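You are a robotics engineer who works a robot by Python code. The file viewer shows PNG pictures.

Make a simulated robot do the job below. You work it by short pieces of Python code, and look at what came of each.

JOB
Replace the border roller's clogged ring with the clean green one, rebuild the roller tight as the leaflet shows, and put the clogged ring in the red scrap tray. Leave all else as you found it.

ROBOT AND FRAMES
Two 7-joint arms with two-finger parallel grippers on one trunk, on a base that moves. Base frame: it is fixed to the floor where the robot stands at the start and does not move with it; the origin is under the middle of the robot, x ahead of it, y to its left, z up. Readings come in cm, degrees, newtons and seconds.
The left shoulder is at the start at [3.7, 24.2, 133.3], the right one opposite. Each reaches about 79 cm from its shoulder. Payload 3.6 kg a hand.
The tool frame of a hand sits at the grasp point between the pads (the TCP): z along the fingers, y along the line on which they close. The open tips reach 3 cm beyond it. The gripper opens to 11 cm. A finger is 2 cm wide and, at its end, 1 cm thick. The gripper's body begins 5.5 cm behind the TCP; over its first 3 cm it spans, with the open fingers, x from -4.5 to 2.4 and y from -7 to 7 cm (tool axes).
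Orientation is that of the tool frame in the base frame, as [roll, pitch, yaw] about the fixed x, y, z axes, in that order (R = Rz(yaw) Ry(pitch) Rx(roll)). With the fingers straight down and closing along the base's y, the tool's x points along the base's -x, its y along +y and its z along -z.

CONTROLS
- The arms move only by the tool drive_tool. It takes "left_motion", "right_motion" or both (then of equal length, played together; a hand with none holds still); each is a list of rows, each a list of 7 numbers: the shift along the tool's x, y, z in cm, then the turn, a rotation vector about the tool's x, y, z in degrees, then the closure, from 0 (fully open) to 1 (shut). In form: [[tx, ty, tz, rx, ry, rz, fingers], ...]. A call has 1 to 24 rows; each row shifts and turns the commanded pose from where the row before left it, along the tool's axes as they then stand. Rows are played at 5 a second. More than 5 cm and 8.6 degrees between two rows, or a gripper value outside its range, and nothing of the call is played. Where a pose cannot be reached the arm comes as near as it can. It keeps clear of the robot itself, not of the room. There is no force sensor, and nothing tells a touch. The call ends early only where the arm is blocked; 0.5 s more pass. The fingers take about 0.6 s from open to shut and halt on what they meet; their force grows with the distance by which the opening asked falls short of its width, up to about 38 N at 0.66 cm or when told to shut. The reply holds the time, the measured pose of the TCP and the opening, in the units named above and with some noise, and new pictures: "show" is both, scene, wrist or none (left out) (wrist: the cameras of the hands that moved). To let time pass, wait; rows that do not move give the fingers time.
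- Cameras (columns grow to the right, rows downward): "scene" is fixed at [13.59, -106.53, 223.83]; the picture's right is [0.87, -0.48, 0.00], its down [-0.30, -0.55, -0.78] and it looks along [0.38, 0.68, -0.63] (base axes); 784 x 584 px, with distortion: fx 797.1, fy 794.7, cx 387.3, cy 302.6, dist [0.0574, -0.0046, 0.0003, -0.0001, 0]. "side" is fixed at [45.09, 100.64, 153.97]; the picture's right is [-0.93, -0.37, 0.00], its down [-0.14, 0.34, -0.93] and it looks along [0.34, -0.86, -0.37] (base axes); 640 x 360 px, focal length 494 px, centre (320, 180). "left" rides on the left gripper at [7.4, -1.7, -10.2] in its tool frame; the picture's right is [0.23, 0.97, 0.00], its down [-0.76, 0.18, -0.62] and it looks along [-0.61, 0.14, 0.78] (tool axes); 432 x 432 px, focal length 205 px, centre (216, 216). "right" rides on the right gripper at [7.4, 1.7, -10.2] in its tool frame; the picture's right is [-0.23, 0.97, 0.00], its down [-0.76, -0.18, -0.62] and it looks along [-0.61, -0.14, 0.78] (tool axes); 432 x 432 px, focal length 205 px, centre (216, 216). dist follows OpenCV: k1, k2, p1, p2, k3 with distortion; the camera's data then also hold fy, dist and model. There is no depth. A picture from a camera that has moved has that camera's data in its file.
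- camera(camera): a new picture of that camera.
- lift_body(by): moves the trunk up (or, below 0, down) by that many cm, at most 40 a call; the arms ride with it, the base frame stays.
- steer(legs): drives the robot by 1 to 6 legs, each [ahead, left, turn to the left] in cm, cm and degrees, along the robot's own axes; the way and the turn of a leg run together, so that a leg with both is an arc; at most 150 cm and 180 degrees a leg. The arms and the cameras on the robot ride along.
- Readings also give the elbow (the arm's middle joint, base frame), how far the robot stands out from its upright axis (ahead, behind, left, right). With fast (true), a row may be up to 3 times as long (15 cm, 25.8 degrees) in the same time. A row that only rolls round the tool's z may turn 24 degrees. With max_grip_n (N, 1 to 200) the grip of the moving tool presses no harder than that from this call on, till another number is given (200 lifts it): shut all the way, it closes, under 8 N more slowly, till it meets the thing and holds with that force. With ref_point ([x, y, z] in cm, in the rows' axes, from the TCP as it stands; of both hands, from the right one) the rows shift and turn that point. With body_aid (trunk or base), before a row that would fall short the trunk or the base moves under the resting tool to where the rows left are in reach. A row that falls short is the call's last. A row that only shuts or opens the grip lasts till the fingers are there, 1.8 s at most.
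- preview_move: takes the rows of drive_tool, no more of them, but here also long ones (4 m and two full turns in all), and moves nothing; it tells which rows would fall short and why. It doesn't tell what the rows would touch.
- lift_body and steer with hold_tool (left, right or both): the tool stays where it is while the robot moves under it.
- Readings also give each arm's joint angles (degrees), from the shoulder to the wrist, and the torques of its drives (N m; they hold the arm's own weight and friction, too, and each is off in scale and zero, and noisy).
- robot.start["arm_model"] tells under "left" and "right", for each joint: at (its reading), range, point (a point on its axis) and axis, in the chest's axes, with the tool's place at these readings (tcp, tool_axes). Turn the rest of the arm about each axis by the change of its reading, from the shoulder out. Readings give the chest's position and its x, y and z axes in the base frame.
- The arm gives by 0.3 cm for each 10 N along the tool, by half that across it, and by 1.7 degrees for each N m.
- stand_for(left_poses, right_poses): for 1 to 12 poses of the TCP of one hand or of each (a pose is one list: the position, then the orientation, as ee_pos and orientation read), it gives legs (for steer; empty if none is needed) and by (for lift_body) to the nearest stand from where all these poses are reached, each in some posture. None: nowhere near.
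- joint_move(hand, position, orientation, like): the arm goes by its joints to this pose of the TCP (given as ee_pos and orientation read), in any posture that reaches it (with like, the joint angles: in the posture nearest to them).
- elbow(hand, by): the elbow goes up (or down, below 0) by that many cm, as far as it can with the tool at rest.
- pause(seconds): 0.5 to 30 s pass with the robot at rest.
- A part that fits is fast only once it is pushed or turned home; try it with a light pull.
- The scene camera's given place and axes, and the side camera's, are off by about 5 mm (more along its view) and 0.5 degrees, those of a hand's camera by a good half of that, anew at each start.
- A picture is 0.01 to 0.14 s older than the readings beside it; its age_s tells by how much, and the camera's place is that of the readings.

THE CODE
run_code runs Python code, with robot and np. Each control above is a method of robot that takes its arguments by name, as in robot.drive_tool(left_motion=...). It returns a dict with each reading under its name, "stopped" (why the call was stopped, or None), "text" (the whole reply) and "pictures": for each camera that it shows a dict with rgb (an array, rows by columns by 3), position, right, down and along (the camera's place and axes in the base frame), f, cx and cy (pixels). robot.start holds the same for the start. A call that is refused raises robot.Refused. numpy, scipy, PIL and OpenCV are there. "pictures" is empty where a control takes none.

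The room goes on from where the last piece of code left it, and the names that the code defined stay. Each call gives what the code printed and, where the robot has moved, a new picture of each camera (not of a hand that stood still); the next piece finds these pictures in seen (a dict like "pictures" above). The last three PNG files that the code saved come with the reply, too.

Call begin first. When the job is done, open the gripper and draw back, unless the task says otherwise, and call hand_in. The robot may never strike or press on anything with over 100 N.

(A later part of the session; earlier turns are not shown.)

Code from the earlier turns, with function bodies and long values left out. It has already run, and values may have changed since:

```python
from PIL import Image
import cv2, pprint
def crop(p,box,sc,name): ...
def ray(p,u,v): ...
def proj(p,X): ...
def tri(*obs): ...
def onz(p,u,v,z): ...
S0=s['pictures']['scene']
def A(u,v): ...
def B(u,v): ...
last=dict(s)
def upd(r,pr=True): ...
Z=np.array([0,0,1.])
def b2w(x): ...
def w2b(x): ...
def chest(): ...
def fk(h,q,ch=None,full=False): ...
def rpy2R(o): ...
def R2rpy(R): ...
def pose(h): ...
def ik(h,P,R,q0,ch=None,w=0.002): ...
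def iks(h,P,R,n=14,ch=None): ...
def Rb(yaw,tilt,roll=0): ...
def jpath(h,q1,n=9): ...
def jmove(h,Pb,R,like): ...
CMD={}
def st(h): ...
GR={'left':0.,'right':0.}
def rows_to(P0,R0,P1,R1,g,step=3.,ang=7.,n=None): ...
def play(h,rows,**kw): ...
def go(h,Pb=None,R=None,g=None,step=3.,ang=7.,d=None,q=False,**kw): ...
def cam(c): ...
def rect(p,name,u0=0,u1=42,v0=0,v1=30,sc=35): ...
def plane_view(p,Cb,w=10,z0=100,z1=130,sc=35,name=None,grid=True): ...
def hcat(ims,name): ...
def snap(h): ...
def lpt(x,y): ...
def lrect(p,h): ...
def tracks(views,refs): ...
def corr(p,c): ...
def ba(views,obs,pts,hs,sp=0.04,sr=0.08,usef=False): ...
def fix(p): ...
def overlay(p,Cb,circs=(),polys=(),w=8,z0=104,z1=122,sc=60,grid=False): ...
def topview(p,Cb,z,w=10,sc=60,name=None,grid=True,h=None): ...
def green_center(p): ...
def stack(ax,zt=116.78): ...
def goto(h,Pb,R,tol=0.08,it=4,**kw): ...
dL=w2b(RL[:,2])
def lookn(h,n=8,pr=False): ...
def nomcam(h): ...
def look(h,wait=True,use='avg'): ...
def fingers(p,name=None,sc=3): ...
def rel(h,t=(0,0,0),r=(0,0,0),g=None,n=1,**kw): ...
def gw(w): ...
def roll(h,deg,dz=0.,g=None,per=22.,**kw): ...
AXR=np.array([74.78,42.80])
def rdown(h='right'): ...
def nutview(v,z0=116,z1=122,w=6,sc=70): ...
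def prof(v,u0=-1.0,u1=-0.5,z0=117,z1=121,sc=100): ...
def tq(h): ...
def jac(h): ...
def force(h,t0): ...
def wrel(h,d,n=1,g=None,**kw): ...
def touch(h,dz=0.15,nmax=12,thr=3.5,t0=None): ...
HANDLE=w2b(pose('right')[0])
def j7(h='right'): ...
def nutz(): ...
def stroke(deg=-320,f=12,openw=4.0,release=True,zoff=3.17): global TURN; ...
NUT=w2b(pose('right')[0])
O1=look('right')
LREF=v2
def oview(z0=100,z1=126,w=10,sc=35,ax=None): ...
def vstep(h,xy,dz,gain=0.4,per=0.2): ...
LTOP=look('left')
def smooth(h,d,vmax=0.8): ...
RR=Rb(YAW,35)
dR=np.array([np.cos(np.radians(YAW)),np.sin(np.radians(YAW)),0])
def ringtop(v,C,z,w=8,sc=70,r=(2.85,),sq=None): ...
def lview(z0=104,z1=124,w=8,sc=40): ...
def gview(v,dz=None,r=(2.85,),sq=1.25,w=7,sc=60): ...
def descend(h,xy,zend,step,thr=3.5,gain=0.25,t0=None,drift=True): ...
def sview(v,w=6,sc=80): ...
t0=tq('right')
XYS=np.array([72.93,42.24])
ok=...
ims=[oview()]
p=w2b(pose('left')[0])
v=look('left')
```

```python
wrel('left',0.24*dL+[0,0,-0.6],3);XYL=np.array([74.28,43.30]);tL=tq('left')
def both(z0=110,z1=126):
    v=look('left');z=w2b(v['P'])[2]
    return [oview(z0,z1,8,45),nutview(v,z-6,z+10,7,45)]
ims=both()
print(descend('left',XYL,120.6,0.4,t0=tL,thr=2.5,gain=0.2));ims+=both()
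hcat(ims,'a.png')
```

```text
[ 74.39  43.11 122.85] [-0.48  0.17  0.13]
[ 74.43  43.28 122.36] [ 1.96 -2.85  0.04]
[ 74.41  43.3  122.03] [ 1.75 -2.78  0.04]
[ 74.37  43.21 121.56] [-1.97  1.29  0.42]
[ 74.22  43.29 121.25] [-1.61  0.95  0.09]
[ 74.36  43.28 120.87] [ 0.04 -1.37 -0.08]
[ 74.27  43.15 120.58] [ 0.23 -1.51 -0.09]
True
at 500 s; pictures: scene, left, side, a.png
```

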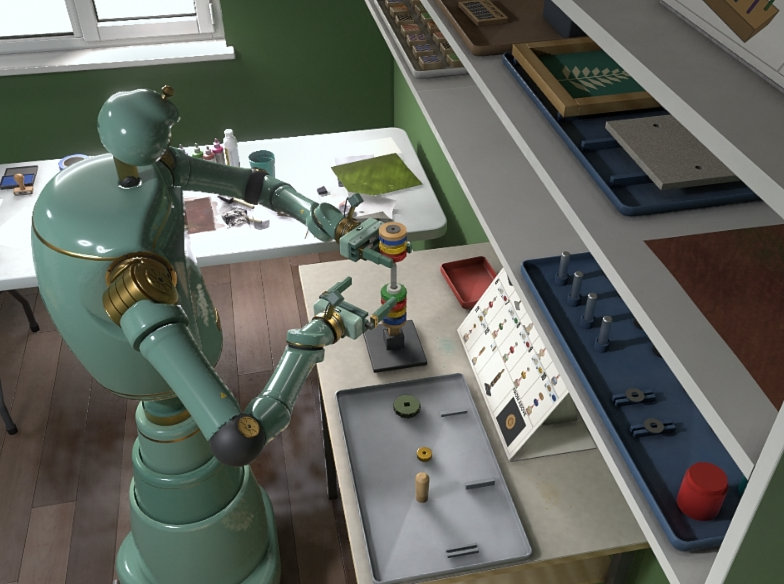

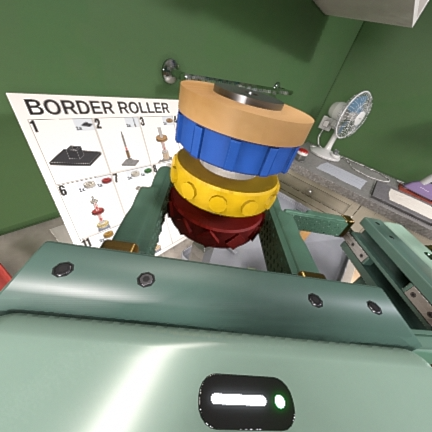

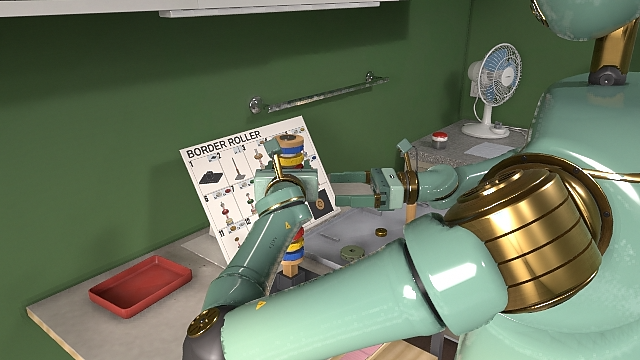

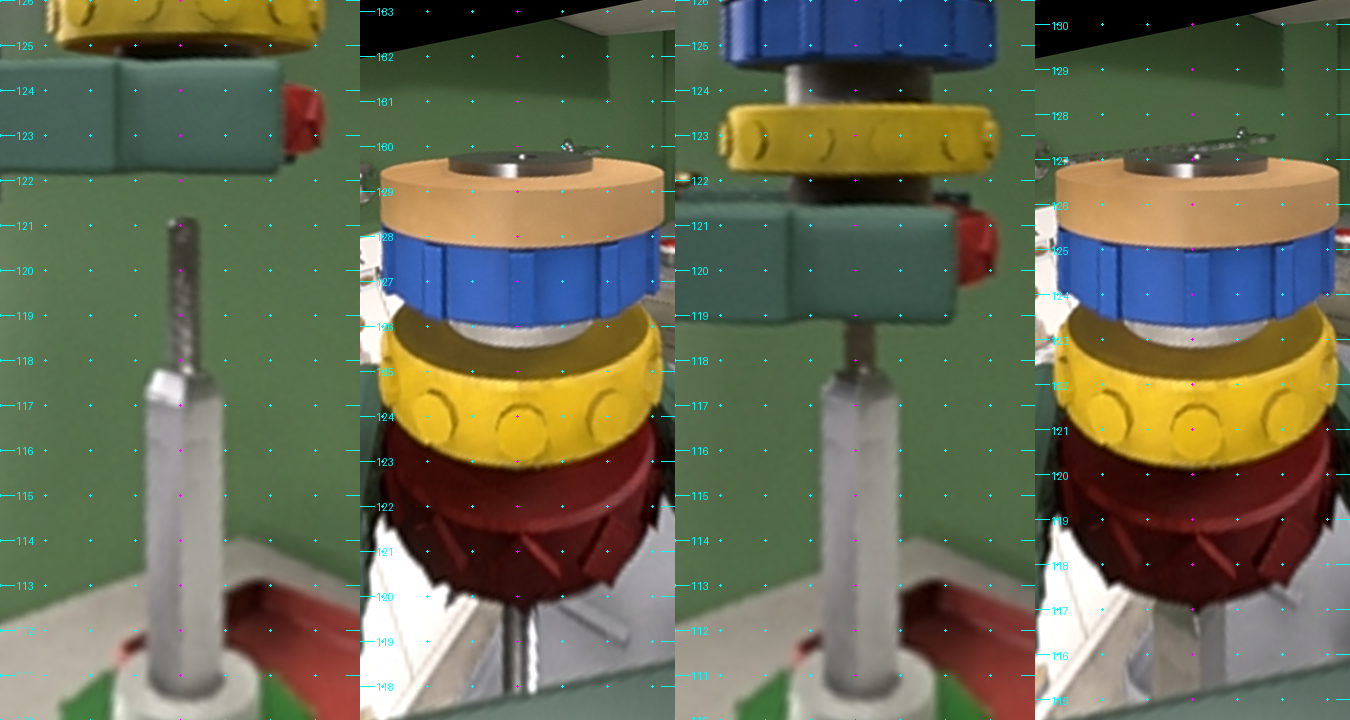

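```python
def relimg(v):
    z=w2b(v['P'])[2];C=(w2b(v['P'])+0.8*w2b(v['R'][:,2]))[:2]
    return cv2.cvtColor(np.array(plane_view(v,C,7,z-3,z+8,50,grid=False)),cv2.COLOR_RGB2LAB).astype(np.float32)
R0=relimg(look('left'))
def shifts(v):
    a=relimg(v);out=[]
    for (y0,y1,x0,x1) in[(83,106,90,150),(140,200,40,310),(300,400,40,310)]:   # washer, disc/blue, yellow
        c=cv2.matchTemplate(a[y0-25:y1+25,x0-15:x1+15],R0[y0:y1,x0:x1],cv2.TM_CCOEFF_NORMED);_,m,_,(i,j)=cv2.minMaxLoc(c)
        out.append(((i-15)/50,(25-j)/50,round(m,2)))
    return out
def down_stack(zend,step):
    global tL
    while True:
        z=w2b(pose('left')[0])[2]
        if z<zend+.05:return True
        vstep('left',XYL,-min(step,max(z-zend,.1)),0.2);v=look('left',False);s_=shifts(v);F=force('left',tL);print(w2b(pose('left')[0]),F,s_)
        if F[2]<-3.5 or max(abs(x[1]) for x in s_)>0.09: return False
ok=down_stack(118.5,0.4) and down_stack(115.0,0.25)
print(ok);hcat(both(),'a.png')
```

```text
[ 74.34  43.31 120.09] [-2.08  0.8   0.11] [(0.0, 0.0, 1.0), (0.0, 0.0, 1.0), (0.0, 0.0, 1.0)]
[ 74.42  43.16 119.67] [-2.27  1.32  0.13] [(0.0, 0.0, 1.0), (0.0, 0.0, 1.0), (0.0, 0.0, 1.0)]
[ 74.11  43.28 119.26] [-1.   -0.23  0.12] [(0.0, 0.0, 1.0), (0.0, 0.0, 1.0), (0.0, 0.0, 1.0)]
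[ 74.32  43.28 119.  ] [-0.91 -0.63  0.08] [(0.0, 0.0, 1.0), (0.0, 0.0, 1.0), (0.0, 0.0, 1.0)]
[ 74.35  43.56 118.49] [-1.6  -0.4  -0.32] [(0.0, 0.0, 1.0), (0.0, 0.0, 1.0), (0.0, 0.0, 1.0)]
[ 74.32  43.39 118.31] [-3.26  1.76  0.53] [(0.0, 0.0, 1.0), (0.0, 0.0, 1.0), (0.0, 0.0, 1.0)]
[ 74.36  43.16 118.01] [-1.52 -0.36 -0.08] [(0.0, 0.0, 1.0), (0.0, 0.0, 1.0), (0.0, 0.0, 1.0)]
[ 74.25  43.45 117.9 ] [-1.3  -0.92 -0.4 ] [(0.0, 0.0, 1.0), (0.0, 0.0, 1.0), (0.0, 0.0, 1.0)]
[ 74.3   43.31 117.59] [-0.07 -1.8   0.32] [(0.0, 0.0, 1.0), (-0.02, 0.0, 1.0), (0.0, 0.0, 1.0)]
[ 74.42  43.44 117.32] [-2.76  0.65  0.23] [(-0.02, 0.0, 1.0), (-0.02, 0.0, 1.0), (0.0, 0.0, 1.0)]
[ 74.25  43.28 117.01] [-1.26 -1.13 -0.23] [(0.0, 0.0, 1.0), (0.0, 0.0, 1.0), (0.0, 0.0, 1.0)]
[ 74.26  43.39 116.87] [-2.07 -0.6  -0.53] [(0.0, 0.0, 1.0), (0.0, 0.0, 1.0), (0.0, 0.0, 1.0)]
[ 74.33  43.3  116.6 ] [-1.38 -1.25 -0.3 ] [(0.0, 0.0, 1.0), (0.0, 0.0, 1.0), (0.0, 0.0, 1.0)]
[ 74.34  43.28 116.21] [-1.97 -0.94 -0.33] [(0.0, 0.0, 1.0), (0.0, 0.0, 1.0), (0.0, 0.0, 1.0)]
[ 74.29  43.33 116.02] [-1.27 -1.4  -0.31] [(0.0, 0.0, 1.0), (0.0, 0.0, 1.0), (0.0, 0.0, 0.99)]
[ 74.26  43.28 115.8 ] [-2.06 -0.71 -0.46] [(0.0, 0.0, 1.0), (0.0, 0.0, 1.0), (0.0, 0.0, 0.99)]
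[ 74.22  43.28 115.47] [-2.06 -0.48 -0.37] [(0.0, 0.0, 1.0), (0.0, 0.0, 1.0), (0.0, 0.0, 0.99)]
[ 74.26  43.43 115.33] [-3.92  0.99 -0.14] [(0.0, 0.0, 1.0), (0.0, 0.0, 1.0), (0.0, 0.0, 0.99)]
[ 74.17  43.27 114.96] [-2.05 -0.93 -0.37] [(0.0, 0.0, 1.0), (0.0, 0.0, 1.0), (0.0, 0.0, 0.99)]
True
at 512 s; pictures: scene, left, side, a.png
```

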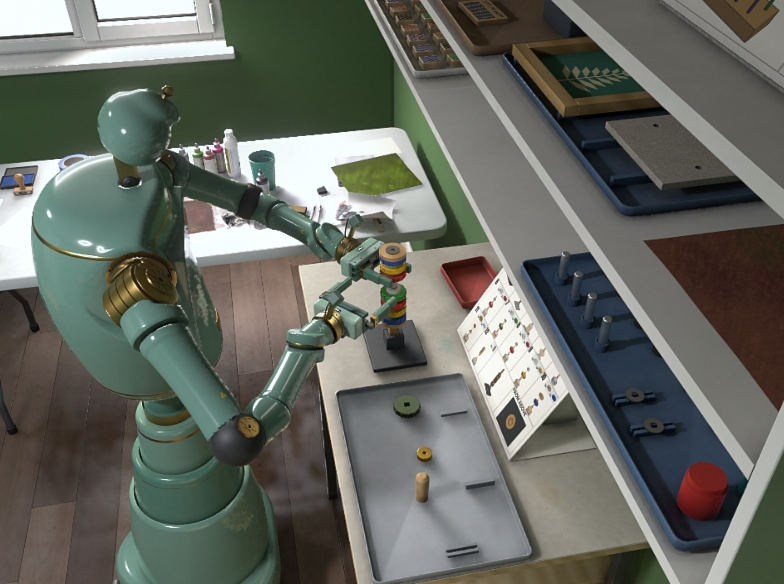

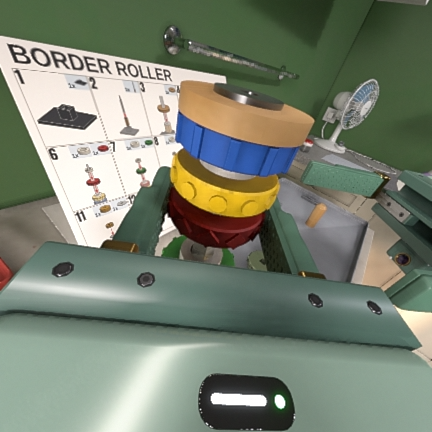

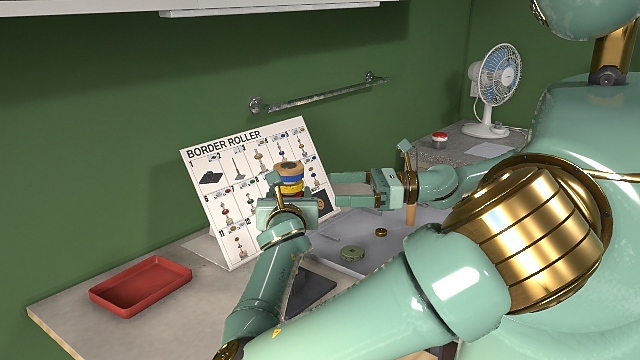

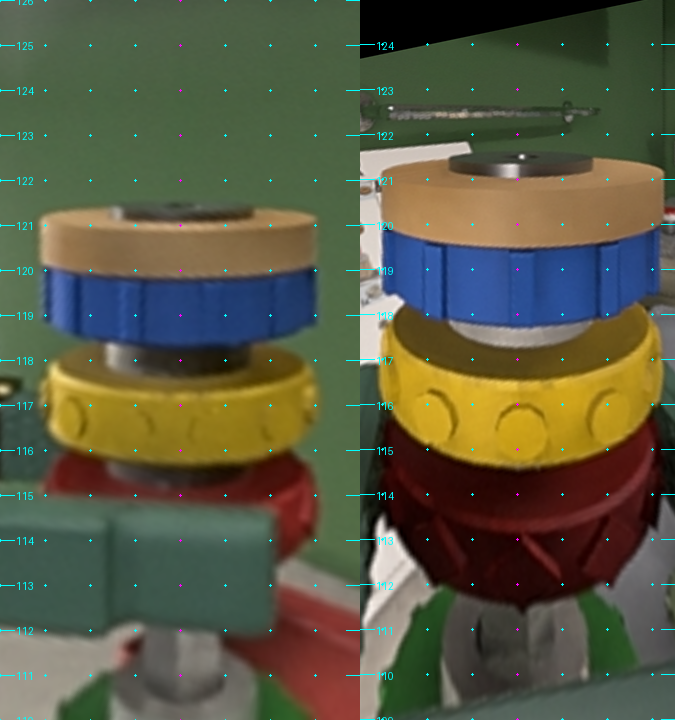

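```python
ok=down_stack(114.2,0.14);ims=both();print(ok)
if ok: ok=down_stack(111.85,0.25);ims+=both();print(ok)
hcat(ims,'a.png')
```

```text
[ 74.35  43.26 114.78] [-2.07 -1.43 -0.49] [(0.0, 0.0, 1.0), (0.0, 0.0, 1.0), (0.0, 0.0, 0.99)]
[ 74.3   43.23 114.56] [-1.97 -1.15 -0.27] [(0.0, 0.0, 1.0), (0.0, 0.0, 1.0), (0.0, 0.0, 0.99)]
[ 74.17  43.3  114.5 ] [-3.45  0.68 -0.17] [(0.0, 0.0, 1.0), (0.0, 0.0, 1.0), (0.0, 0.0, 0.99)]
[ 74.37  43.25 114.48] [-2.39 -1.05 -0.39] [(0.0, 0.0, 1.0), (0.0, 0.0, 1.0), (0.0, 0.0, 1.0)]
[ 74.27  43.14 114.31] [-4.51  1.45  0.02] [(0.0, 0.0, 1.0), (0.0, 0.0, 1.0), (0.0, 0.0, 0.99)]
[ 74.24  43.32 114.16] [-2.68 -0.94 -0.41] [(0.0, 0.0, 1.0), (0.0, 0.0, 1.0), (0.0, 0.0, 1.0)]
True
[ 74.35  43.33 113.91] [-4.02  0.48 -0.49] [(-0.02, 0.0, 1.0), (-0.02, 0.0, 1.0), (0.0, 0.0, 0.99)]
[ 74.35  43.25 113.56] [-2.13 -1.48 -0.55] [(-0.02, 0.0, 1.0), (-0.02, 0.0, 1.0), (0.0, 0.0, 0.99)]
[ 74.25  43.28 113.33] [-2.82 -0.79 -0.27] [(0.0, 0.0, 1.0), (0.0, 0.0, 1.0), (0.0, 0.0, 0.99)]
[ 74.3   43.34 113.25] [-2.82 -0.61 -0.46] [(0.0, 0.0, 1.0), (0.0, 0.0, 1.0), (0.0, 0.0, 1.0)]
[ 74.48  43.44 112.98] [-2.96 -0.73 -0.46] [(-0.02, 0.0, 1.0), (0.0, 0.0, 1.0), (0.0, 0.0, 0.99)]
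[ 74.32  43.26 112.57] [-2.63 -1.1  -0.26] [(0.0, 0.0, 1.0), (0.0, 0.0, 1.0), (0.0, 0.0, 0.99)]
[ 74.17  43.26 112.48] [-2.52 -1.46 -0.55] [(0.0, 0.0, 0.99), (0.0, 0.0, 1.0), (0.0, 0.0, 0.99)]
[ 74.46  43.32 112.35] [-2.12 -1.81 -0.46] [(0.0, 0.0, 1.0), (0.0, 0.0, 1.0), (0.0, 0.0, 0.99)]
[ 74.12  43.27 112.01] [-4.58  0.62 -0.11] [(0.0, 0.0, 1.0), (0.0, 0.0, 1.0), (0.0, 0.0, 0.99)]
[ 74.34  43.5  111.84] [-2.61 -1.31 -0.76] [(0.0, 0.0, 1.0), (0.0, 0.0, 1.0), (0.0, 0.0, 0.99)]
True
at 522 s; pictures: scene, left, side, a.png
```

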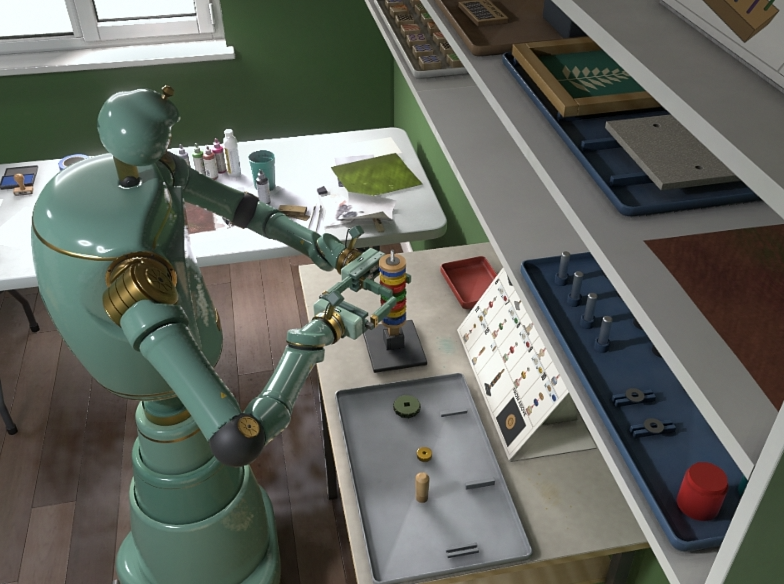

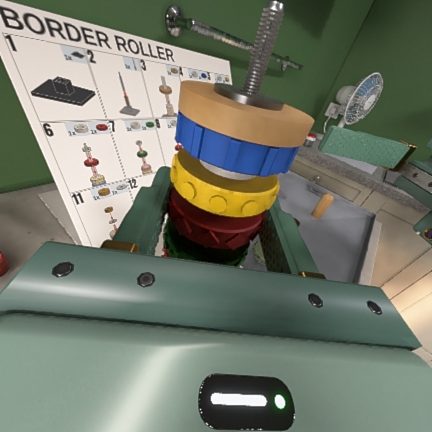

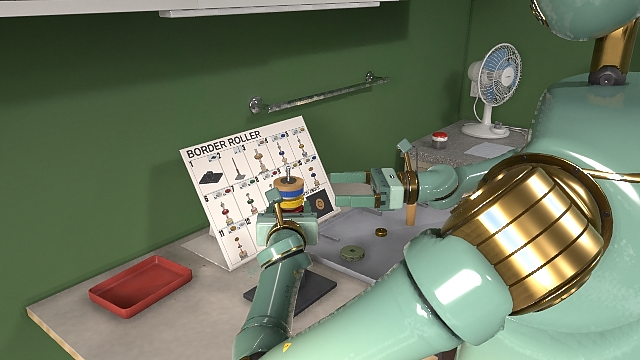

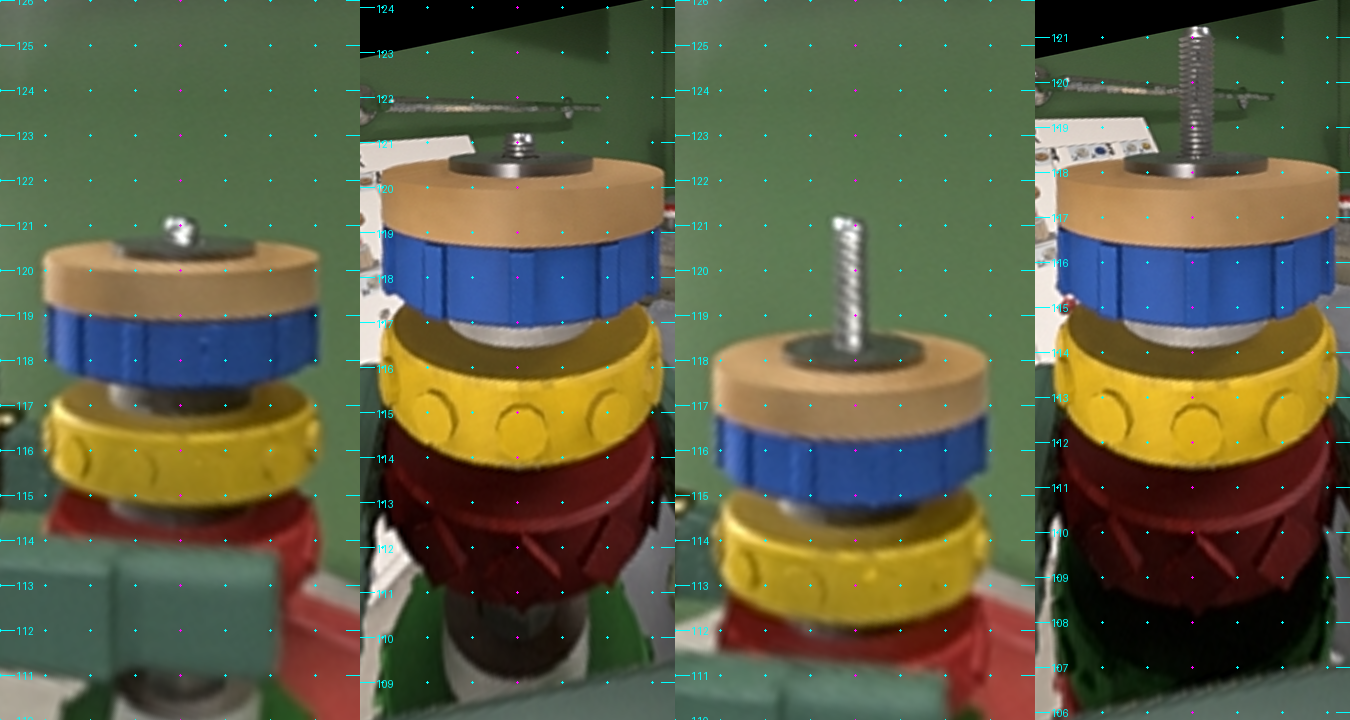

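```python
wrel('left',0.13*dL);print(touch('left',0.1,8,3.))
wrel('left',[0,0,0.08]);rel('left',g=gw(6.3));rel('left',g=gw(7));v=look('left');st('left');tL0=tq('left');print(prof(v))
o=look('right')
hcat([overlay(O1,AXR,[],w=8,z0=106,z1=122,sc=50,grid=True),overlay(o,AXR,[],w=8,z0=106,z1=122,sc=50,grid=True),nutview(LREF,106,122,8,50),nutview(v,106,122,8,50)],'a.png')
```

```text
0 [ 74.34  43.2  111.76] [-0.75  0.78  0.14]
1 [ 74.31  43.2  111.65] [-0.72  0.64  0.  ]
2 [ 74.28  43.1  111.66] [-0.46  0.61 -0.03]
3 [ 74.21  43.16 111.53] [-1.07  0.36 -1.95]
4 [ 74.19  43.17 111.53] [-2.49  2.1  -2.15]
5 [ 74.2   43.2  111.51] [-2.98  1.85 -6.3 ]
True
left t=528 tcp [ 74.34  43.16 111.32] yaw -50.3 tilt 0.2 x [0.01 0.   1.  ] w 6.99 q [  43.   24.  -62.   92.  -10.   -6. -121.] elb [ 44.  80. 112.]
[(120.8, 12), (120.76, 11), (119.61, 16), (119.51, 15), (118.29, 13), (117.8, 7), (117.48, 10)]
at 528 s; pictures: scene, left, side, a.png
```

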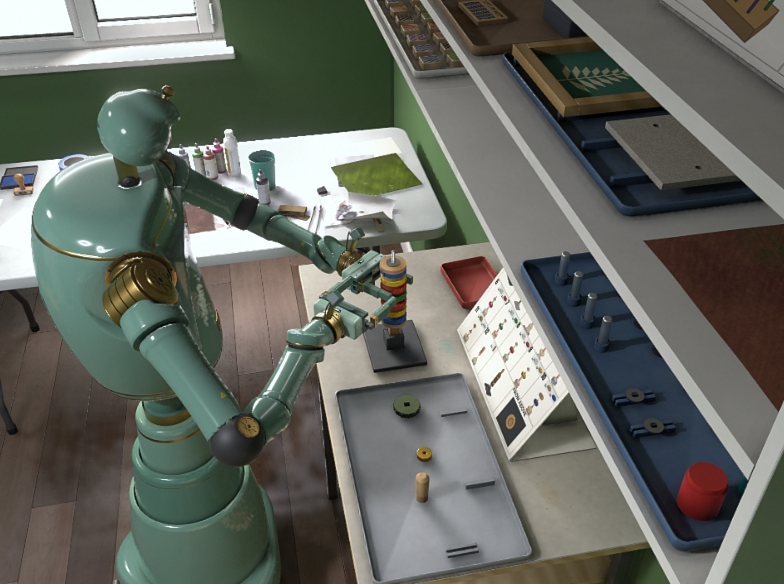

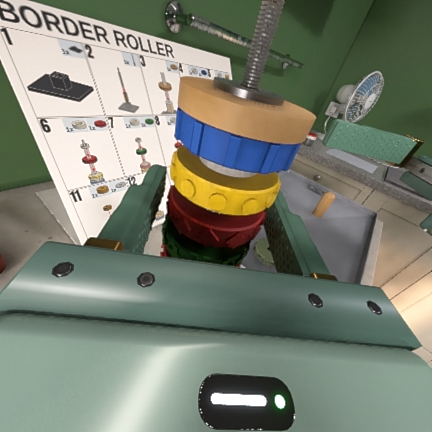

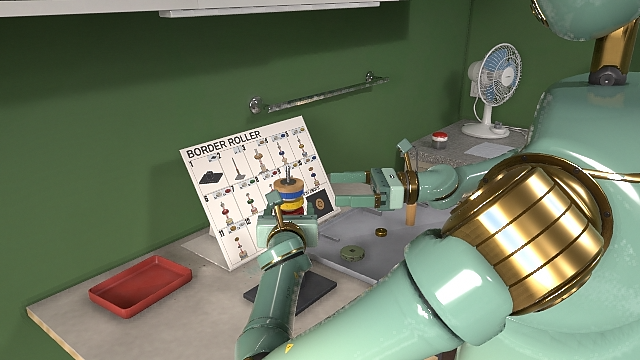

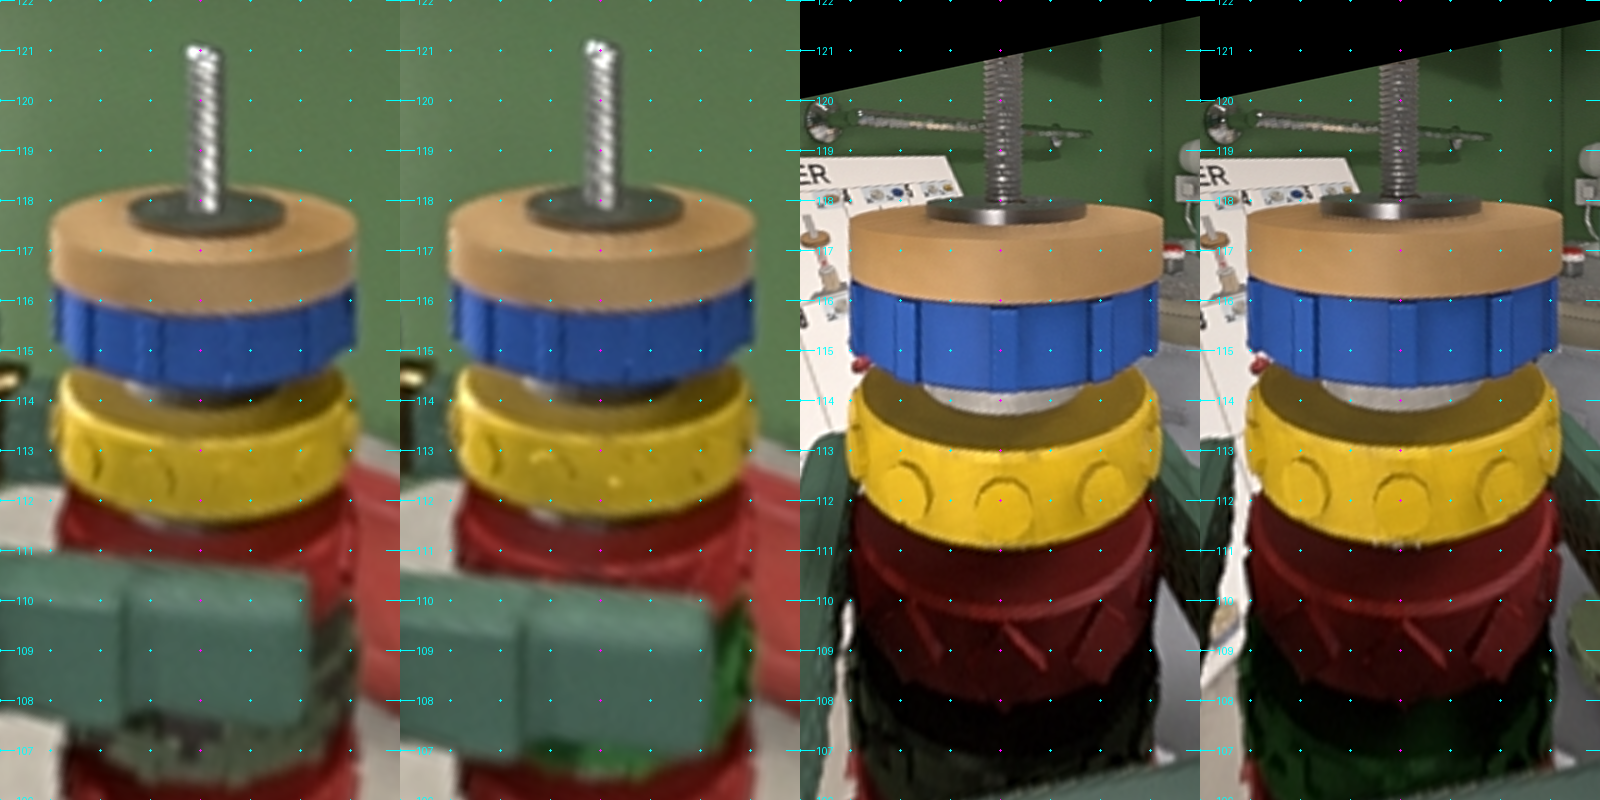

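```python
wrel('left',[0,0,0.15]-0.05*dL);rel('left',g=gw(6.4));rel('left',g=1,max_grip_n=6);rel('left',g=1,max_grip_n=32);st('left')
go('right',[66,24,114],Rb(25,35),q=True,g=gw(5))
go('right',[72,12,110],Rb(0,90))
goto('right',[NUT[0],NUT[1],99],Rb(0,90),step=2)
v=look('right');C=w2b(v['P']);print(C);ringtop(v,C,92.43+1.2,6,80,r=(1.55,.46)).save('a.png')
```

```text
left t=530 tcp [ 74.38  43.18 111.48] yaw -50.2 tilt 0.2 x [ 0.01 -0.    1.  ] w 5.9 q [  43.   25.  -62.   92.   -9.   -7. -121.] elb [ 44.  80. 112.]
right t=535 tcp [ 72.12  12.06 110.14] yaw 161.8 tilt 89.7 x [ 1.    0.   -0.01] w 4.96 q [  96.   49. -103.   82.  123.  -96. -119.] elb [ 46.  -1. 134.]
right t=536 tcp [73.71  8.18 99.  ] yaw 44.8 tilt 89.9 x [ 1. -0.  0.] w 4.96 q [  81.   45. -101.   64.  114.  -82. -136.] elb [ 47.   1. 128.]
[73.7   8.1  99.06]
at 537 s; pictures: scene, right, left, side, a.png
```

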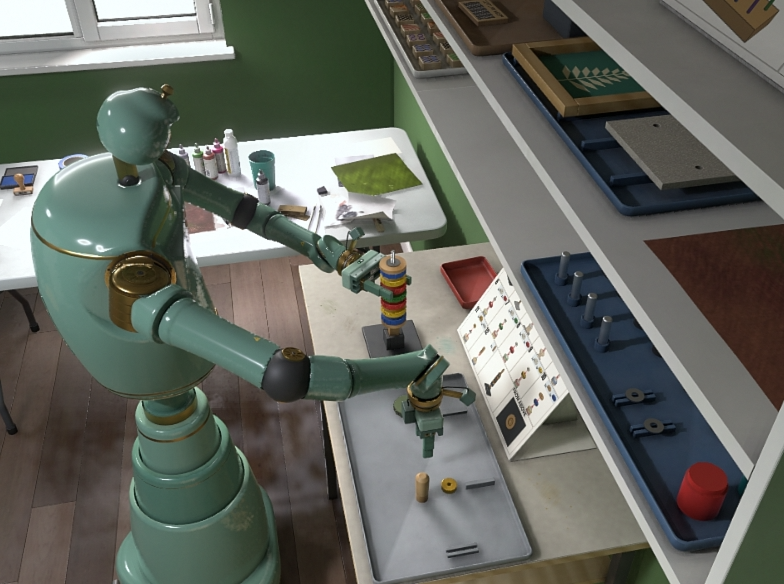

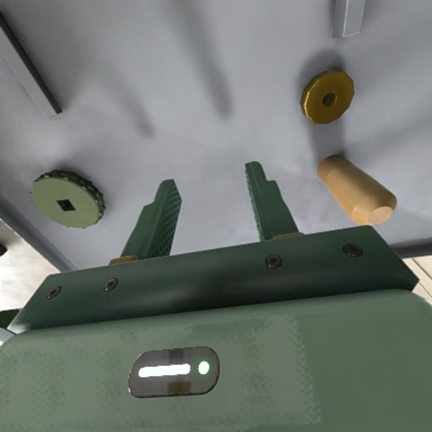

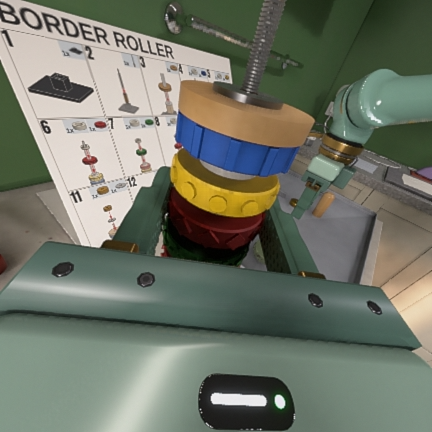

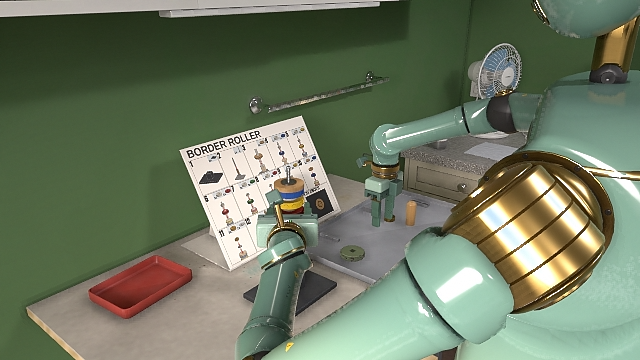

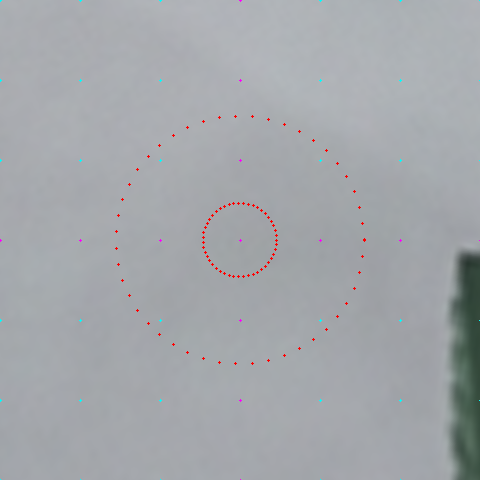

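```python
Xn=w2b(onz(v,329,99,93.63));print(Xn)
hcat([topview(v,[75,0],93.63,20,40),topview(v,HANDLE[:2],92.45+6.8,6,80)],'a.png')
sc=cam('scene')
d=np.abs(sc['rgb'].astype(int)-S0['rgb'].astype(int)).max(2).astype(np.uint8)
Image.fromarray(np.hstack([sc['rgb'],np.dstack([np.clip(d*3.,0,255).astype(np.uint8)]*3)])).save('b.png')
upd(robot.pause(seconds=2));v2=look('right');topview(v2,[75,0],93.63,20,40).save('c.png')
```

```text
[76.82 -0.74 93.63]
at 539 s; pictures: scene, side, a.png, b.png, c.png
```

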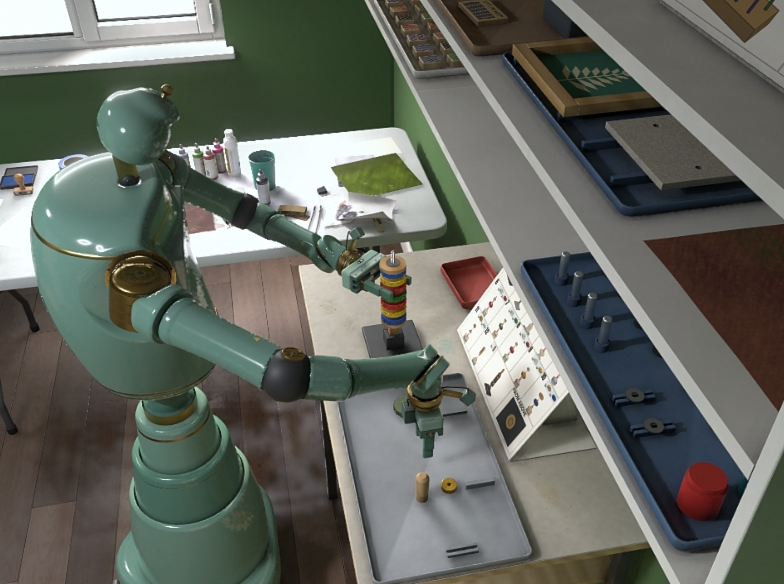

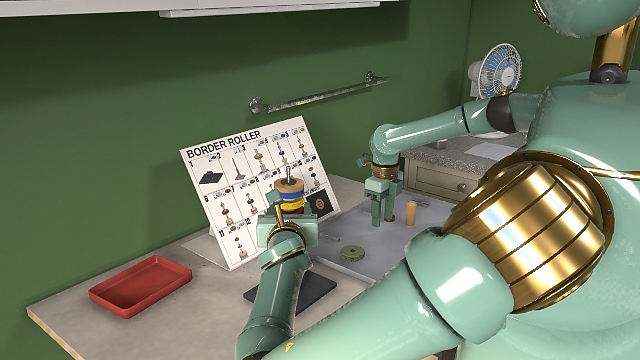

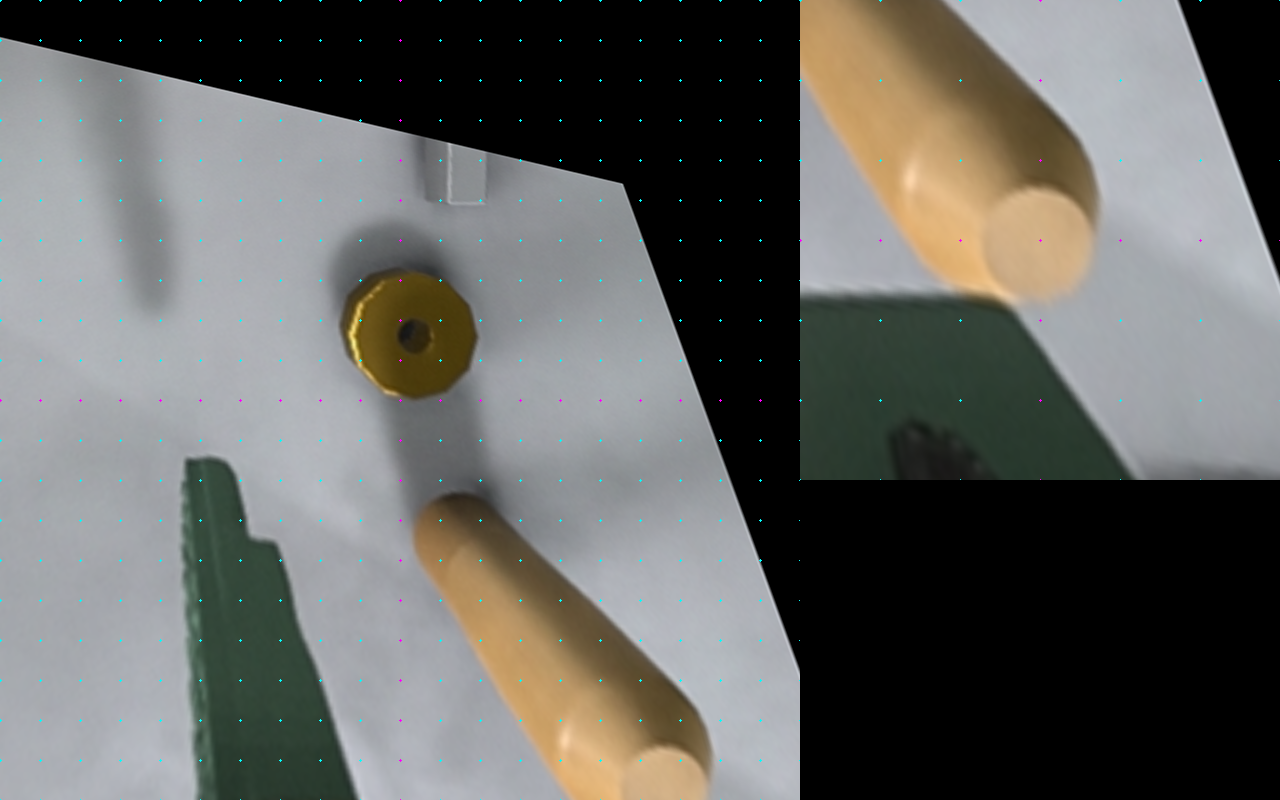

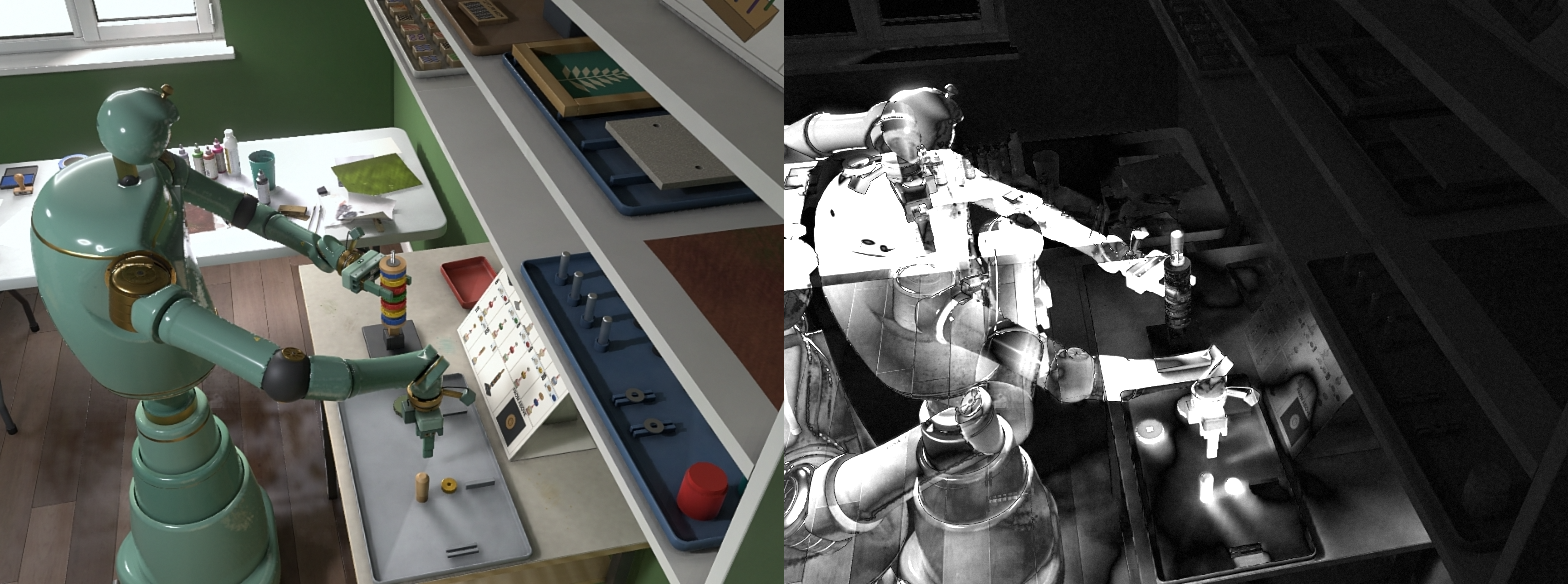

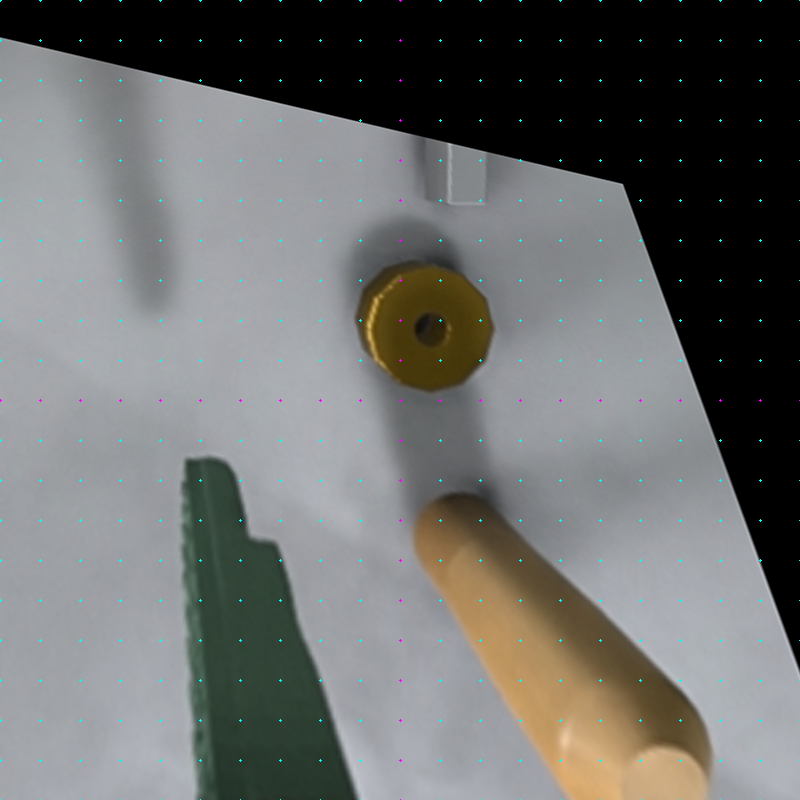

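```python
upd(robot.pause(seconds=2));v3=look('right');hcat([topview(x,[76.8,-0.77],93.63,6,70) for x in(v2,v3)],'a.png')
NUT=np.array([76.8,-0.77,95.7])
for z in (104,99,95.7):
    print(z,ik('right',b2w([76.8,-.77,z]),Rb(0,90),last['right_joint angles']),ik('right',b2w([76.8,-.77,z]),Rb(-40,90),last['right_joint angles']))
P0,R0_=pose('right')
rows=rows_to(P0,R0_,P0+6*Z,R0_,GR['right'],6)+rows_to(P0+6*Z,R0_,b2w([76.8,-.77,105]),Rb(0,90),GR['right'],5)+rows_to(b2w([76.8,-.77,105]),Rb(0,90),b2w(NUT),Rb(0,90),GR['right'],5)
print(robot.preview_move(right_motion=rows)['text'])
```

```text
104 (array([  82.97,   41.2 ,  -95.51,   39.62,  121.81,  -91.72, -154.35]), np.float64(0.0014501984657673053)) (array([  84.44,   41.04,  -99.71,   39.6 ,  124.43,  -90.17, -115.13]), np.float64(0.000862107325906181))
99 (array([  77.06,   35.64,  -94.27,   28.88,  120.71,  -86.11, -161.98]), np.float64(0.003227821757913806)) (array([  77.84,   35.56,  -97.35,   28.84,  123.02,  -85.23, -122.43]), np.float64(0.0021655819149136225))
95.7 (array([  71.76,   27.47,  -81.57,   12.68,  111.85,  -84.86, -171.  ]), np.float64(0.21478722186351776)) (array([  73.03,   26.93,  -93.06,   11.44,  122.45,  -83.39, -132.32]), np.float64(0.21173208274412275))
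every row is in reach
at 542 s; pictures: scene, side, a.png
```

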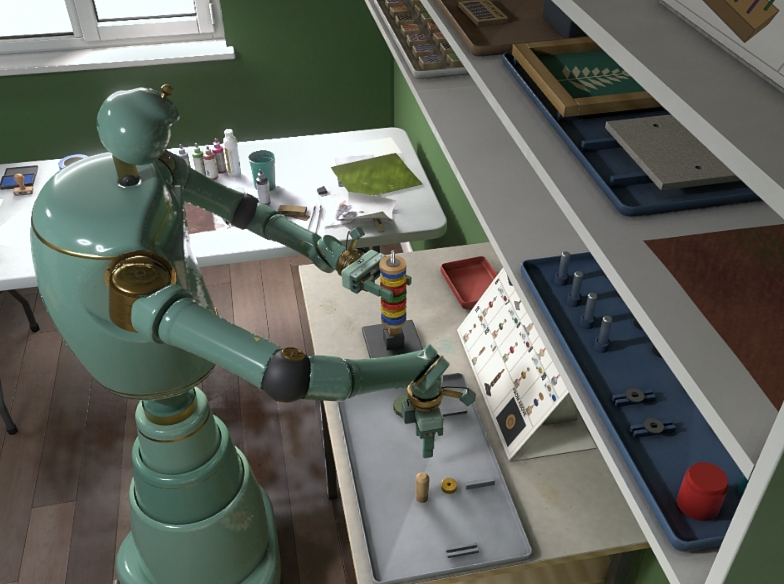

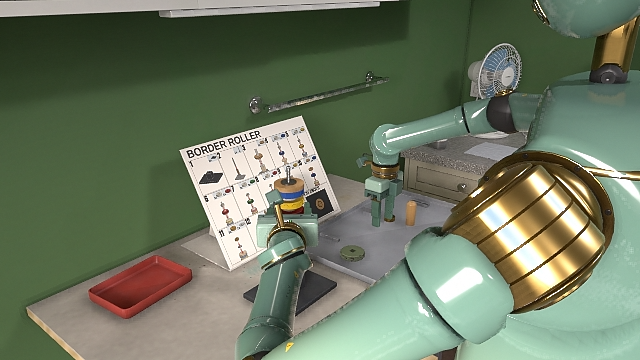

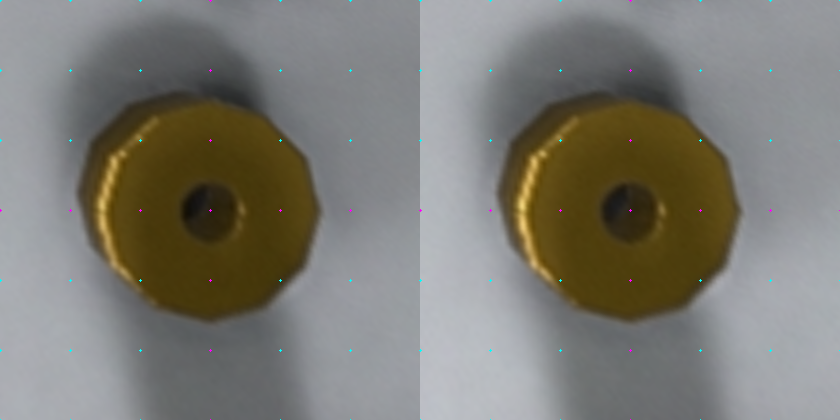

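```python
rel('left',g=gw(6.4));rel('left',g=gw(9))
wrel('right',[0,0,6],3)
r=upd(robot.lift_body(by=-7,hold_tool='both'));CMD.clear();st('left');st('right');print(w2b(last['chest position']))
go('right',[76.8,-0.77,105],Rb(-15,90),g=gw(4.6))
goto('right',[76.8,-0.77,98.2],Rb(-15,90),step=1.5)
v=look('right');C=w2b(v['P']);print(C);ringtop(v,C,93.63,6,80,r=(1.55,.46)).save('a.png')
```

```text
left t=546 tcp [ 74.25  43.21 111.52] yaw -50.2 tilt 0.2 x [ 0.01 -0.    1.  ] w 8.97 q [  54.   29.  -66.  104.    5.  -19. -119.] elb [ 47.  83. 108.]
right t=546 tcp [ 73.75   8.06 105.01] yaw 26.4 tilt 89.8 x [ 1. -0.  0.] w 4.96 q [ 100.   52. -102.   79.  125.  -99. -124.] elb [ 47.  -1. 127.]
[ 23.25  45.36 126.56]
right t=547 tcp [ 76.46  -0.91 104.95] yaw 74.9 tilt 89.8 x [ 0.97 -0.26 -0.  ] w 4.56 q [  97.   50. -100.   56.  127. -101. -128.] elb [ 48.  -1. 127.]
right t=551 tcp [76.75 -0.7  98.09] yaw -60.0 tilt 89.4 x [ 0.97 -0.26  0.01] w 4.56 q [  90.   48. -102.   52.  123.  -90. -134.] elb [ 48.   0. 124.]
[76.72 -0.76 98.11]
at 552 s; pictures: scene, right, left, side, a.png
```

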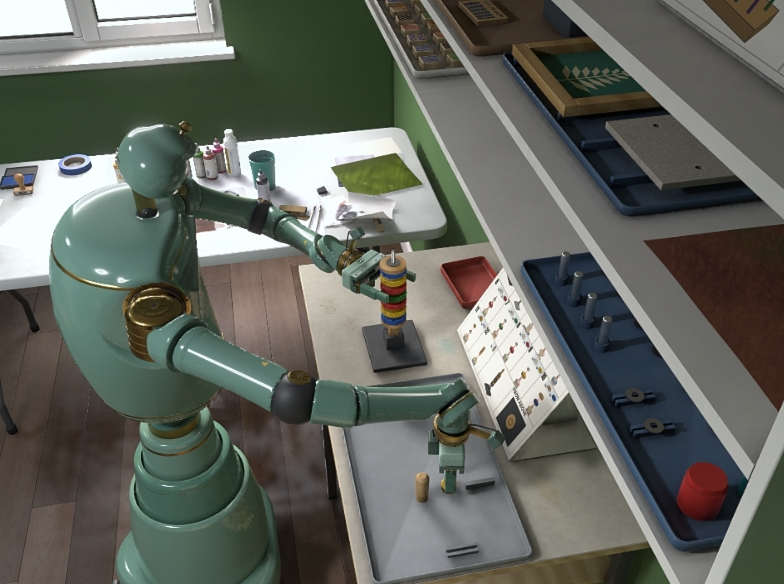

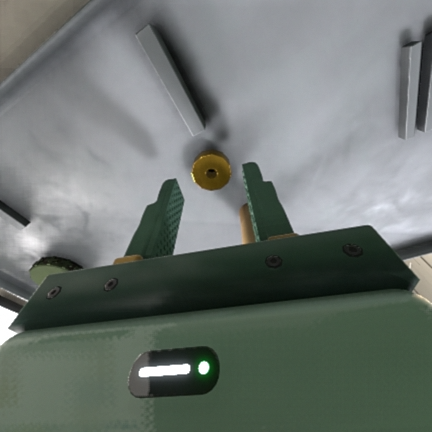

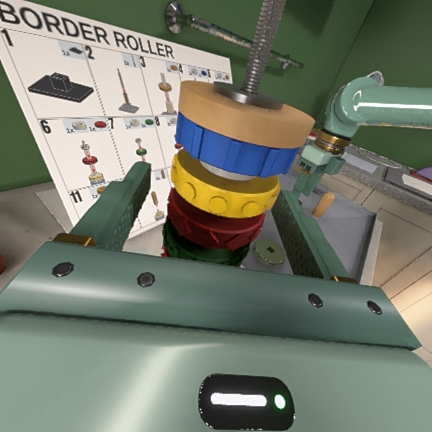

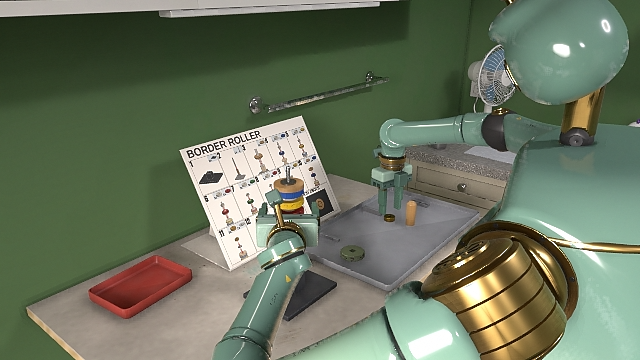

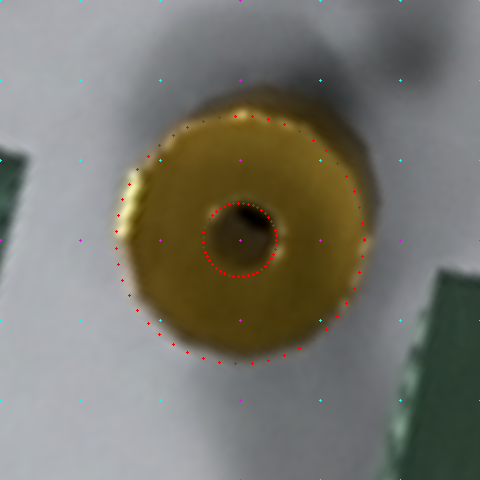

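```python
t0=tq('right')
goto('right',[76.8,-0.8,95.68],Rb(-15,90),step=0.7,it=2);print(force('right',t0))
v=look('right');ims=[ringtop(v,w2b(v['P']),93.63,6,80,r=(1.55,.46))]
rel('right',g=gw(3.6));rel('right',g=1,max_grip_n=6);rel('right',g=1,max_grip_n=15);st('right')
v=look('right');DZN=w2b(v['P'])[2]-93.63;print(DZN)
def nview(v): return ringtop(v,w2b(v['P']+DZN*v['R'][:,2]),w2b(v['P'])[2]-DZN,6,80,r=(1.55,.46))
ims.append(nview(v));wrel('right',[0,0,9],6);v=look('right');ims.append(nview(v));st('right');hcat(ims,'a.png')
```

```text
right t=553 tcp [76.8  -0.82 95.56] yaw 164.9 tilt 89.8 x [ 0.97 -0.26 -0.  ] w 4.56 q [  87.   46. -100.   48.  123.  -88. -137.] elb [ 49.   1. 122.]
[ 0.27 -0.41 -1.  ]
right t=556 tcp [76.79 -0.73 95.61] yaw -168.3 tilt 89.8 x [ 0.97 -0.26 -0.  ] w 3.03 q [  87.   46. -100.   48.  123.  -88. -137.] elb [ 49.   1. 122.]
2.036669006548607
right t=558 tcp [ 76.59  -0.74 104.74] yaw -176.6 tilt 89.7 x [ 0.97 -0.26 -0.01] w 3.05 q [  97.   49. -100.   55.  128. -101. -129.] elb [ 48.  -1. 127.]
at 558 s; pictures: scene, right, side, a.png
```

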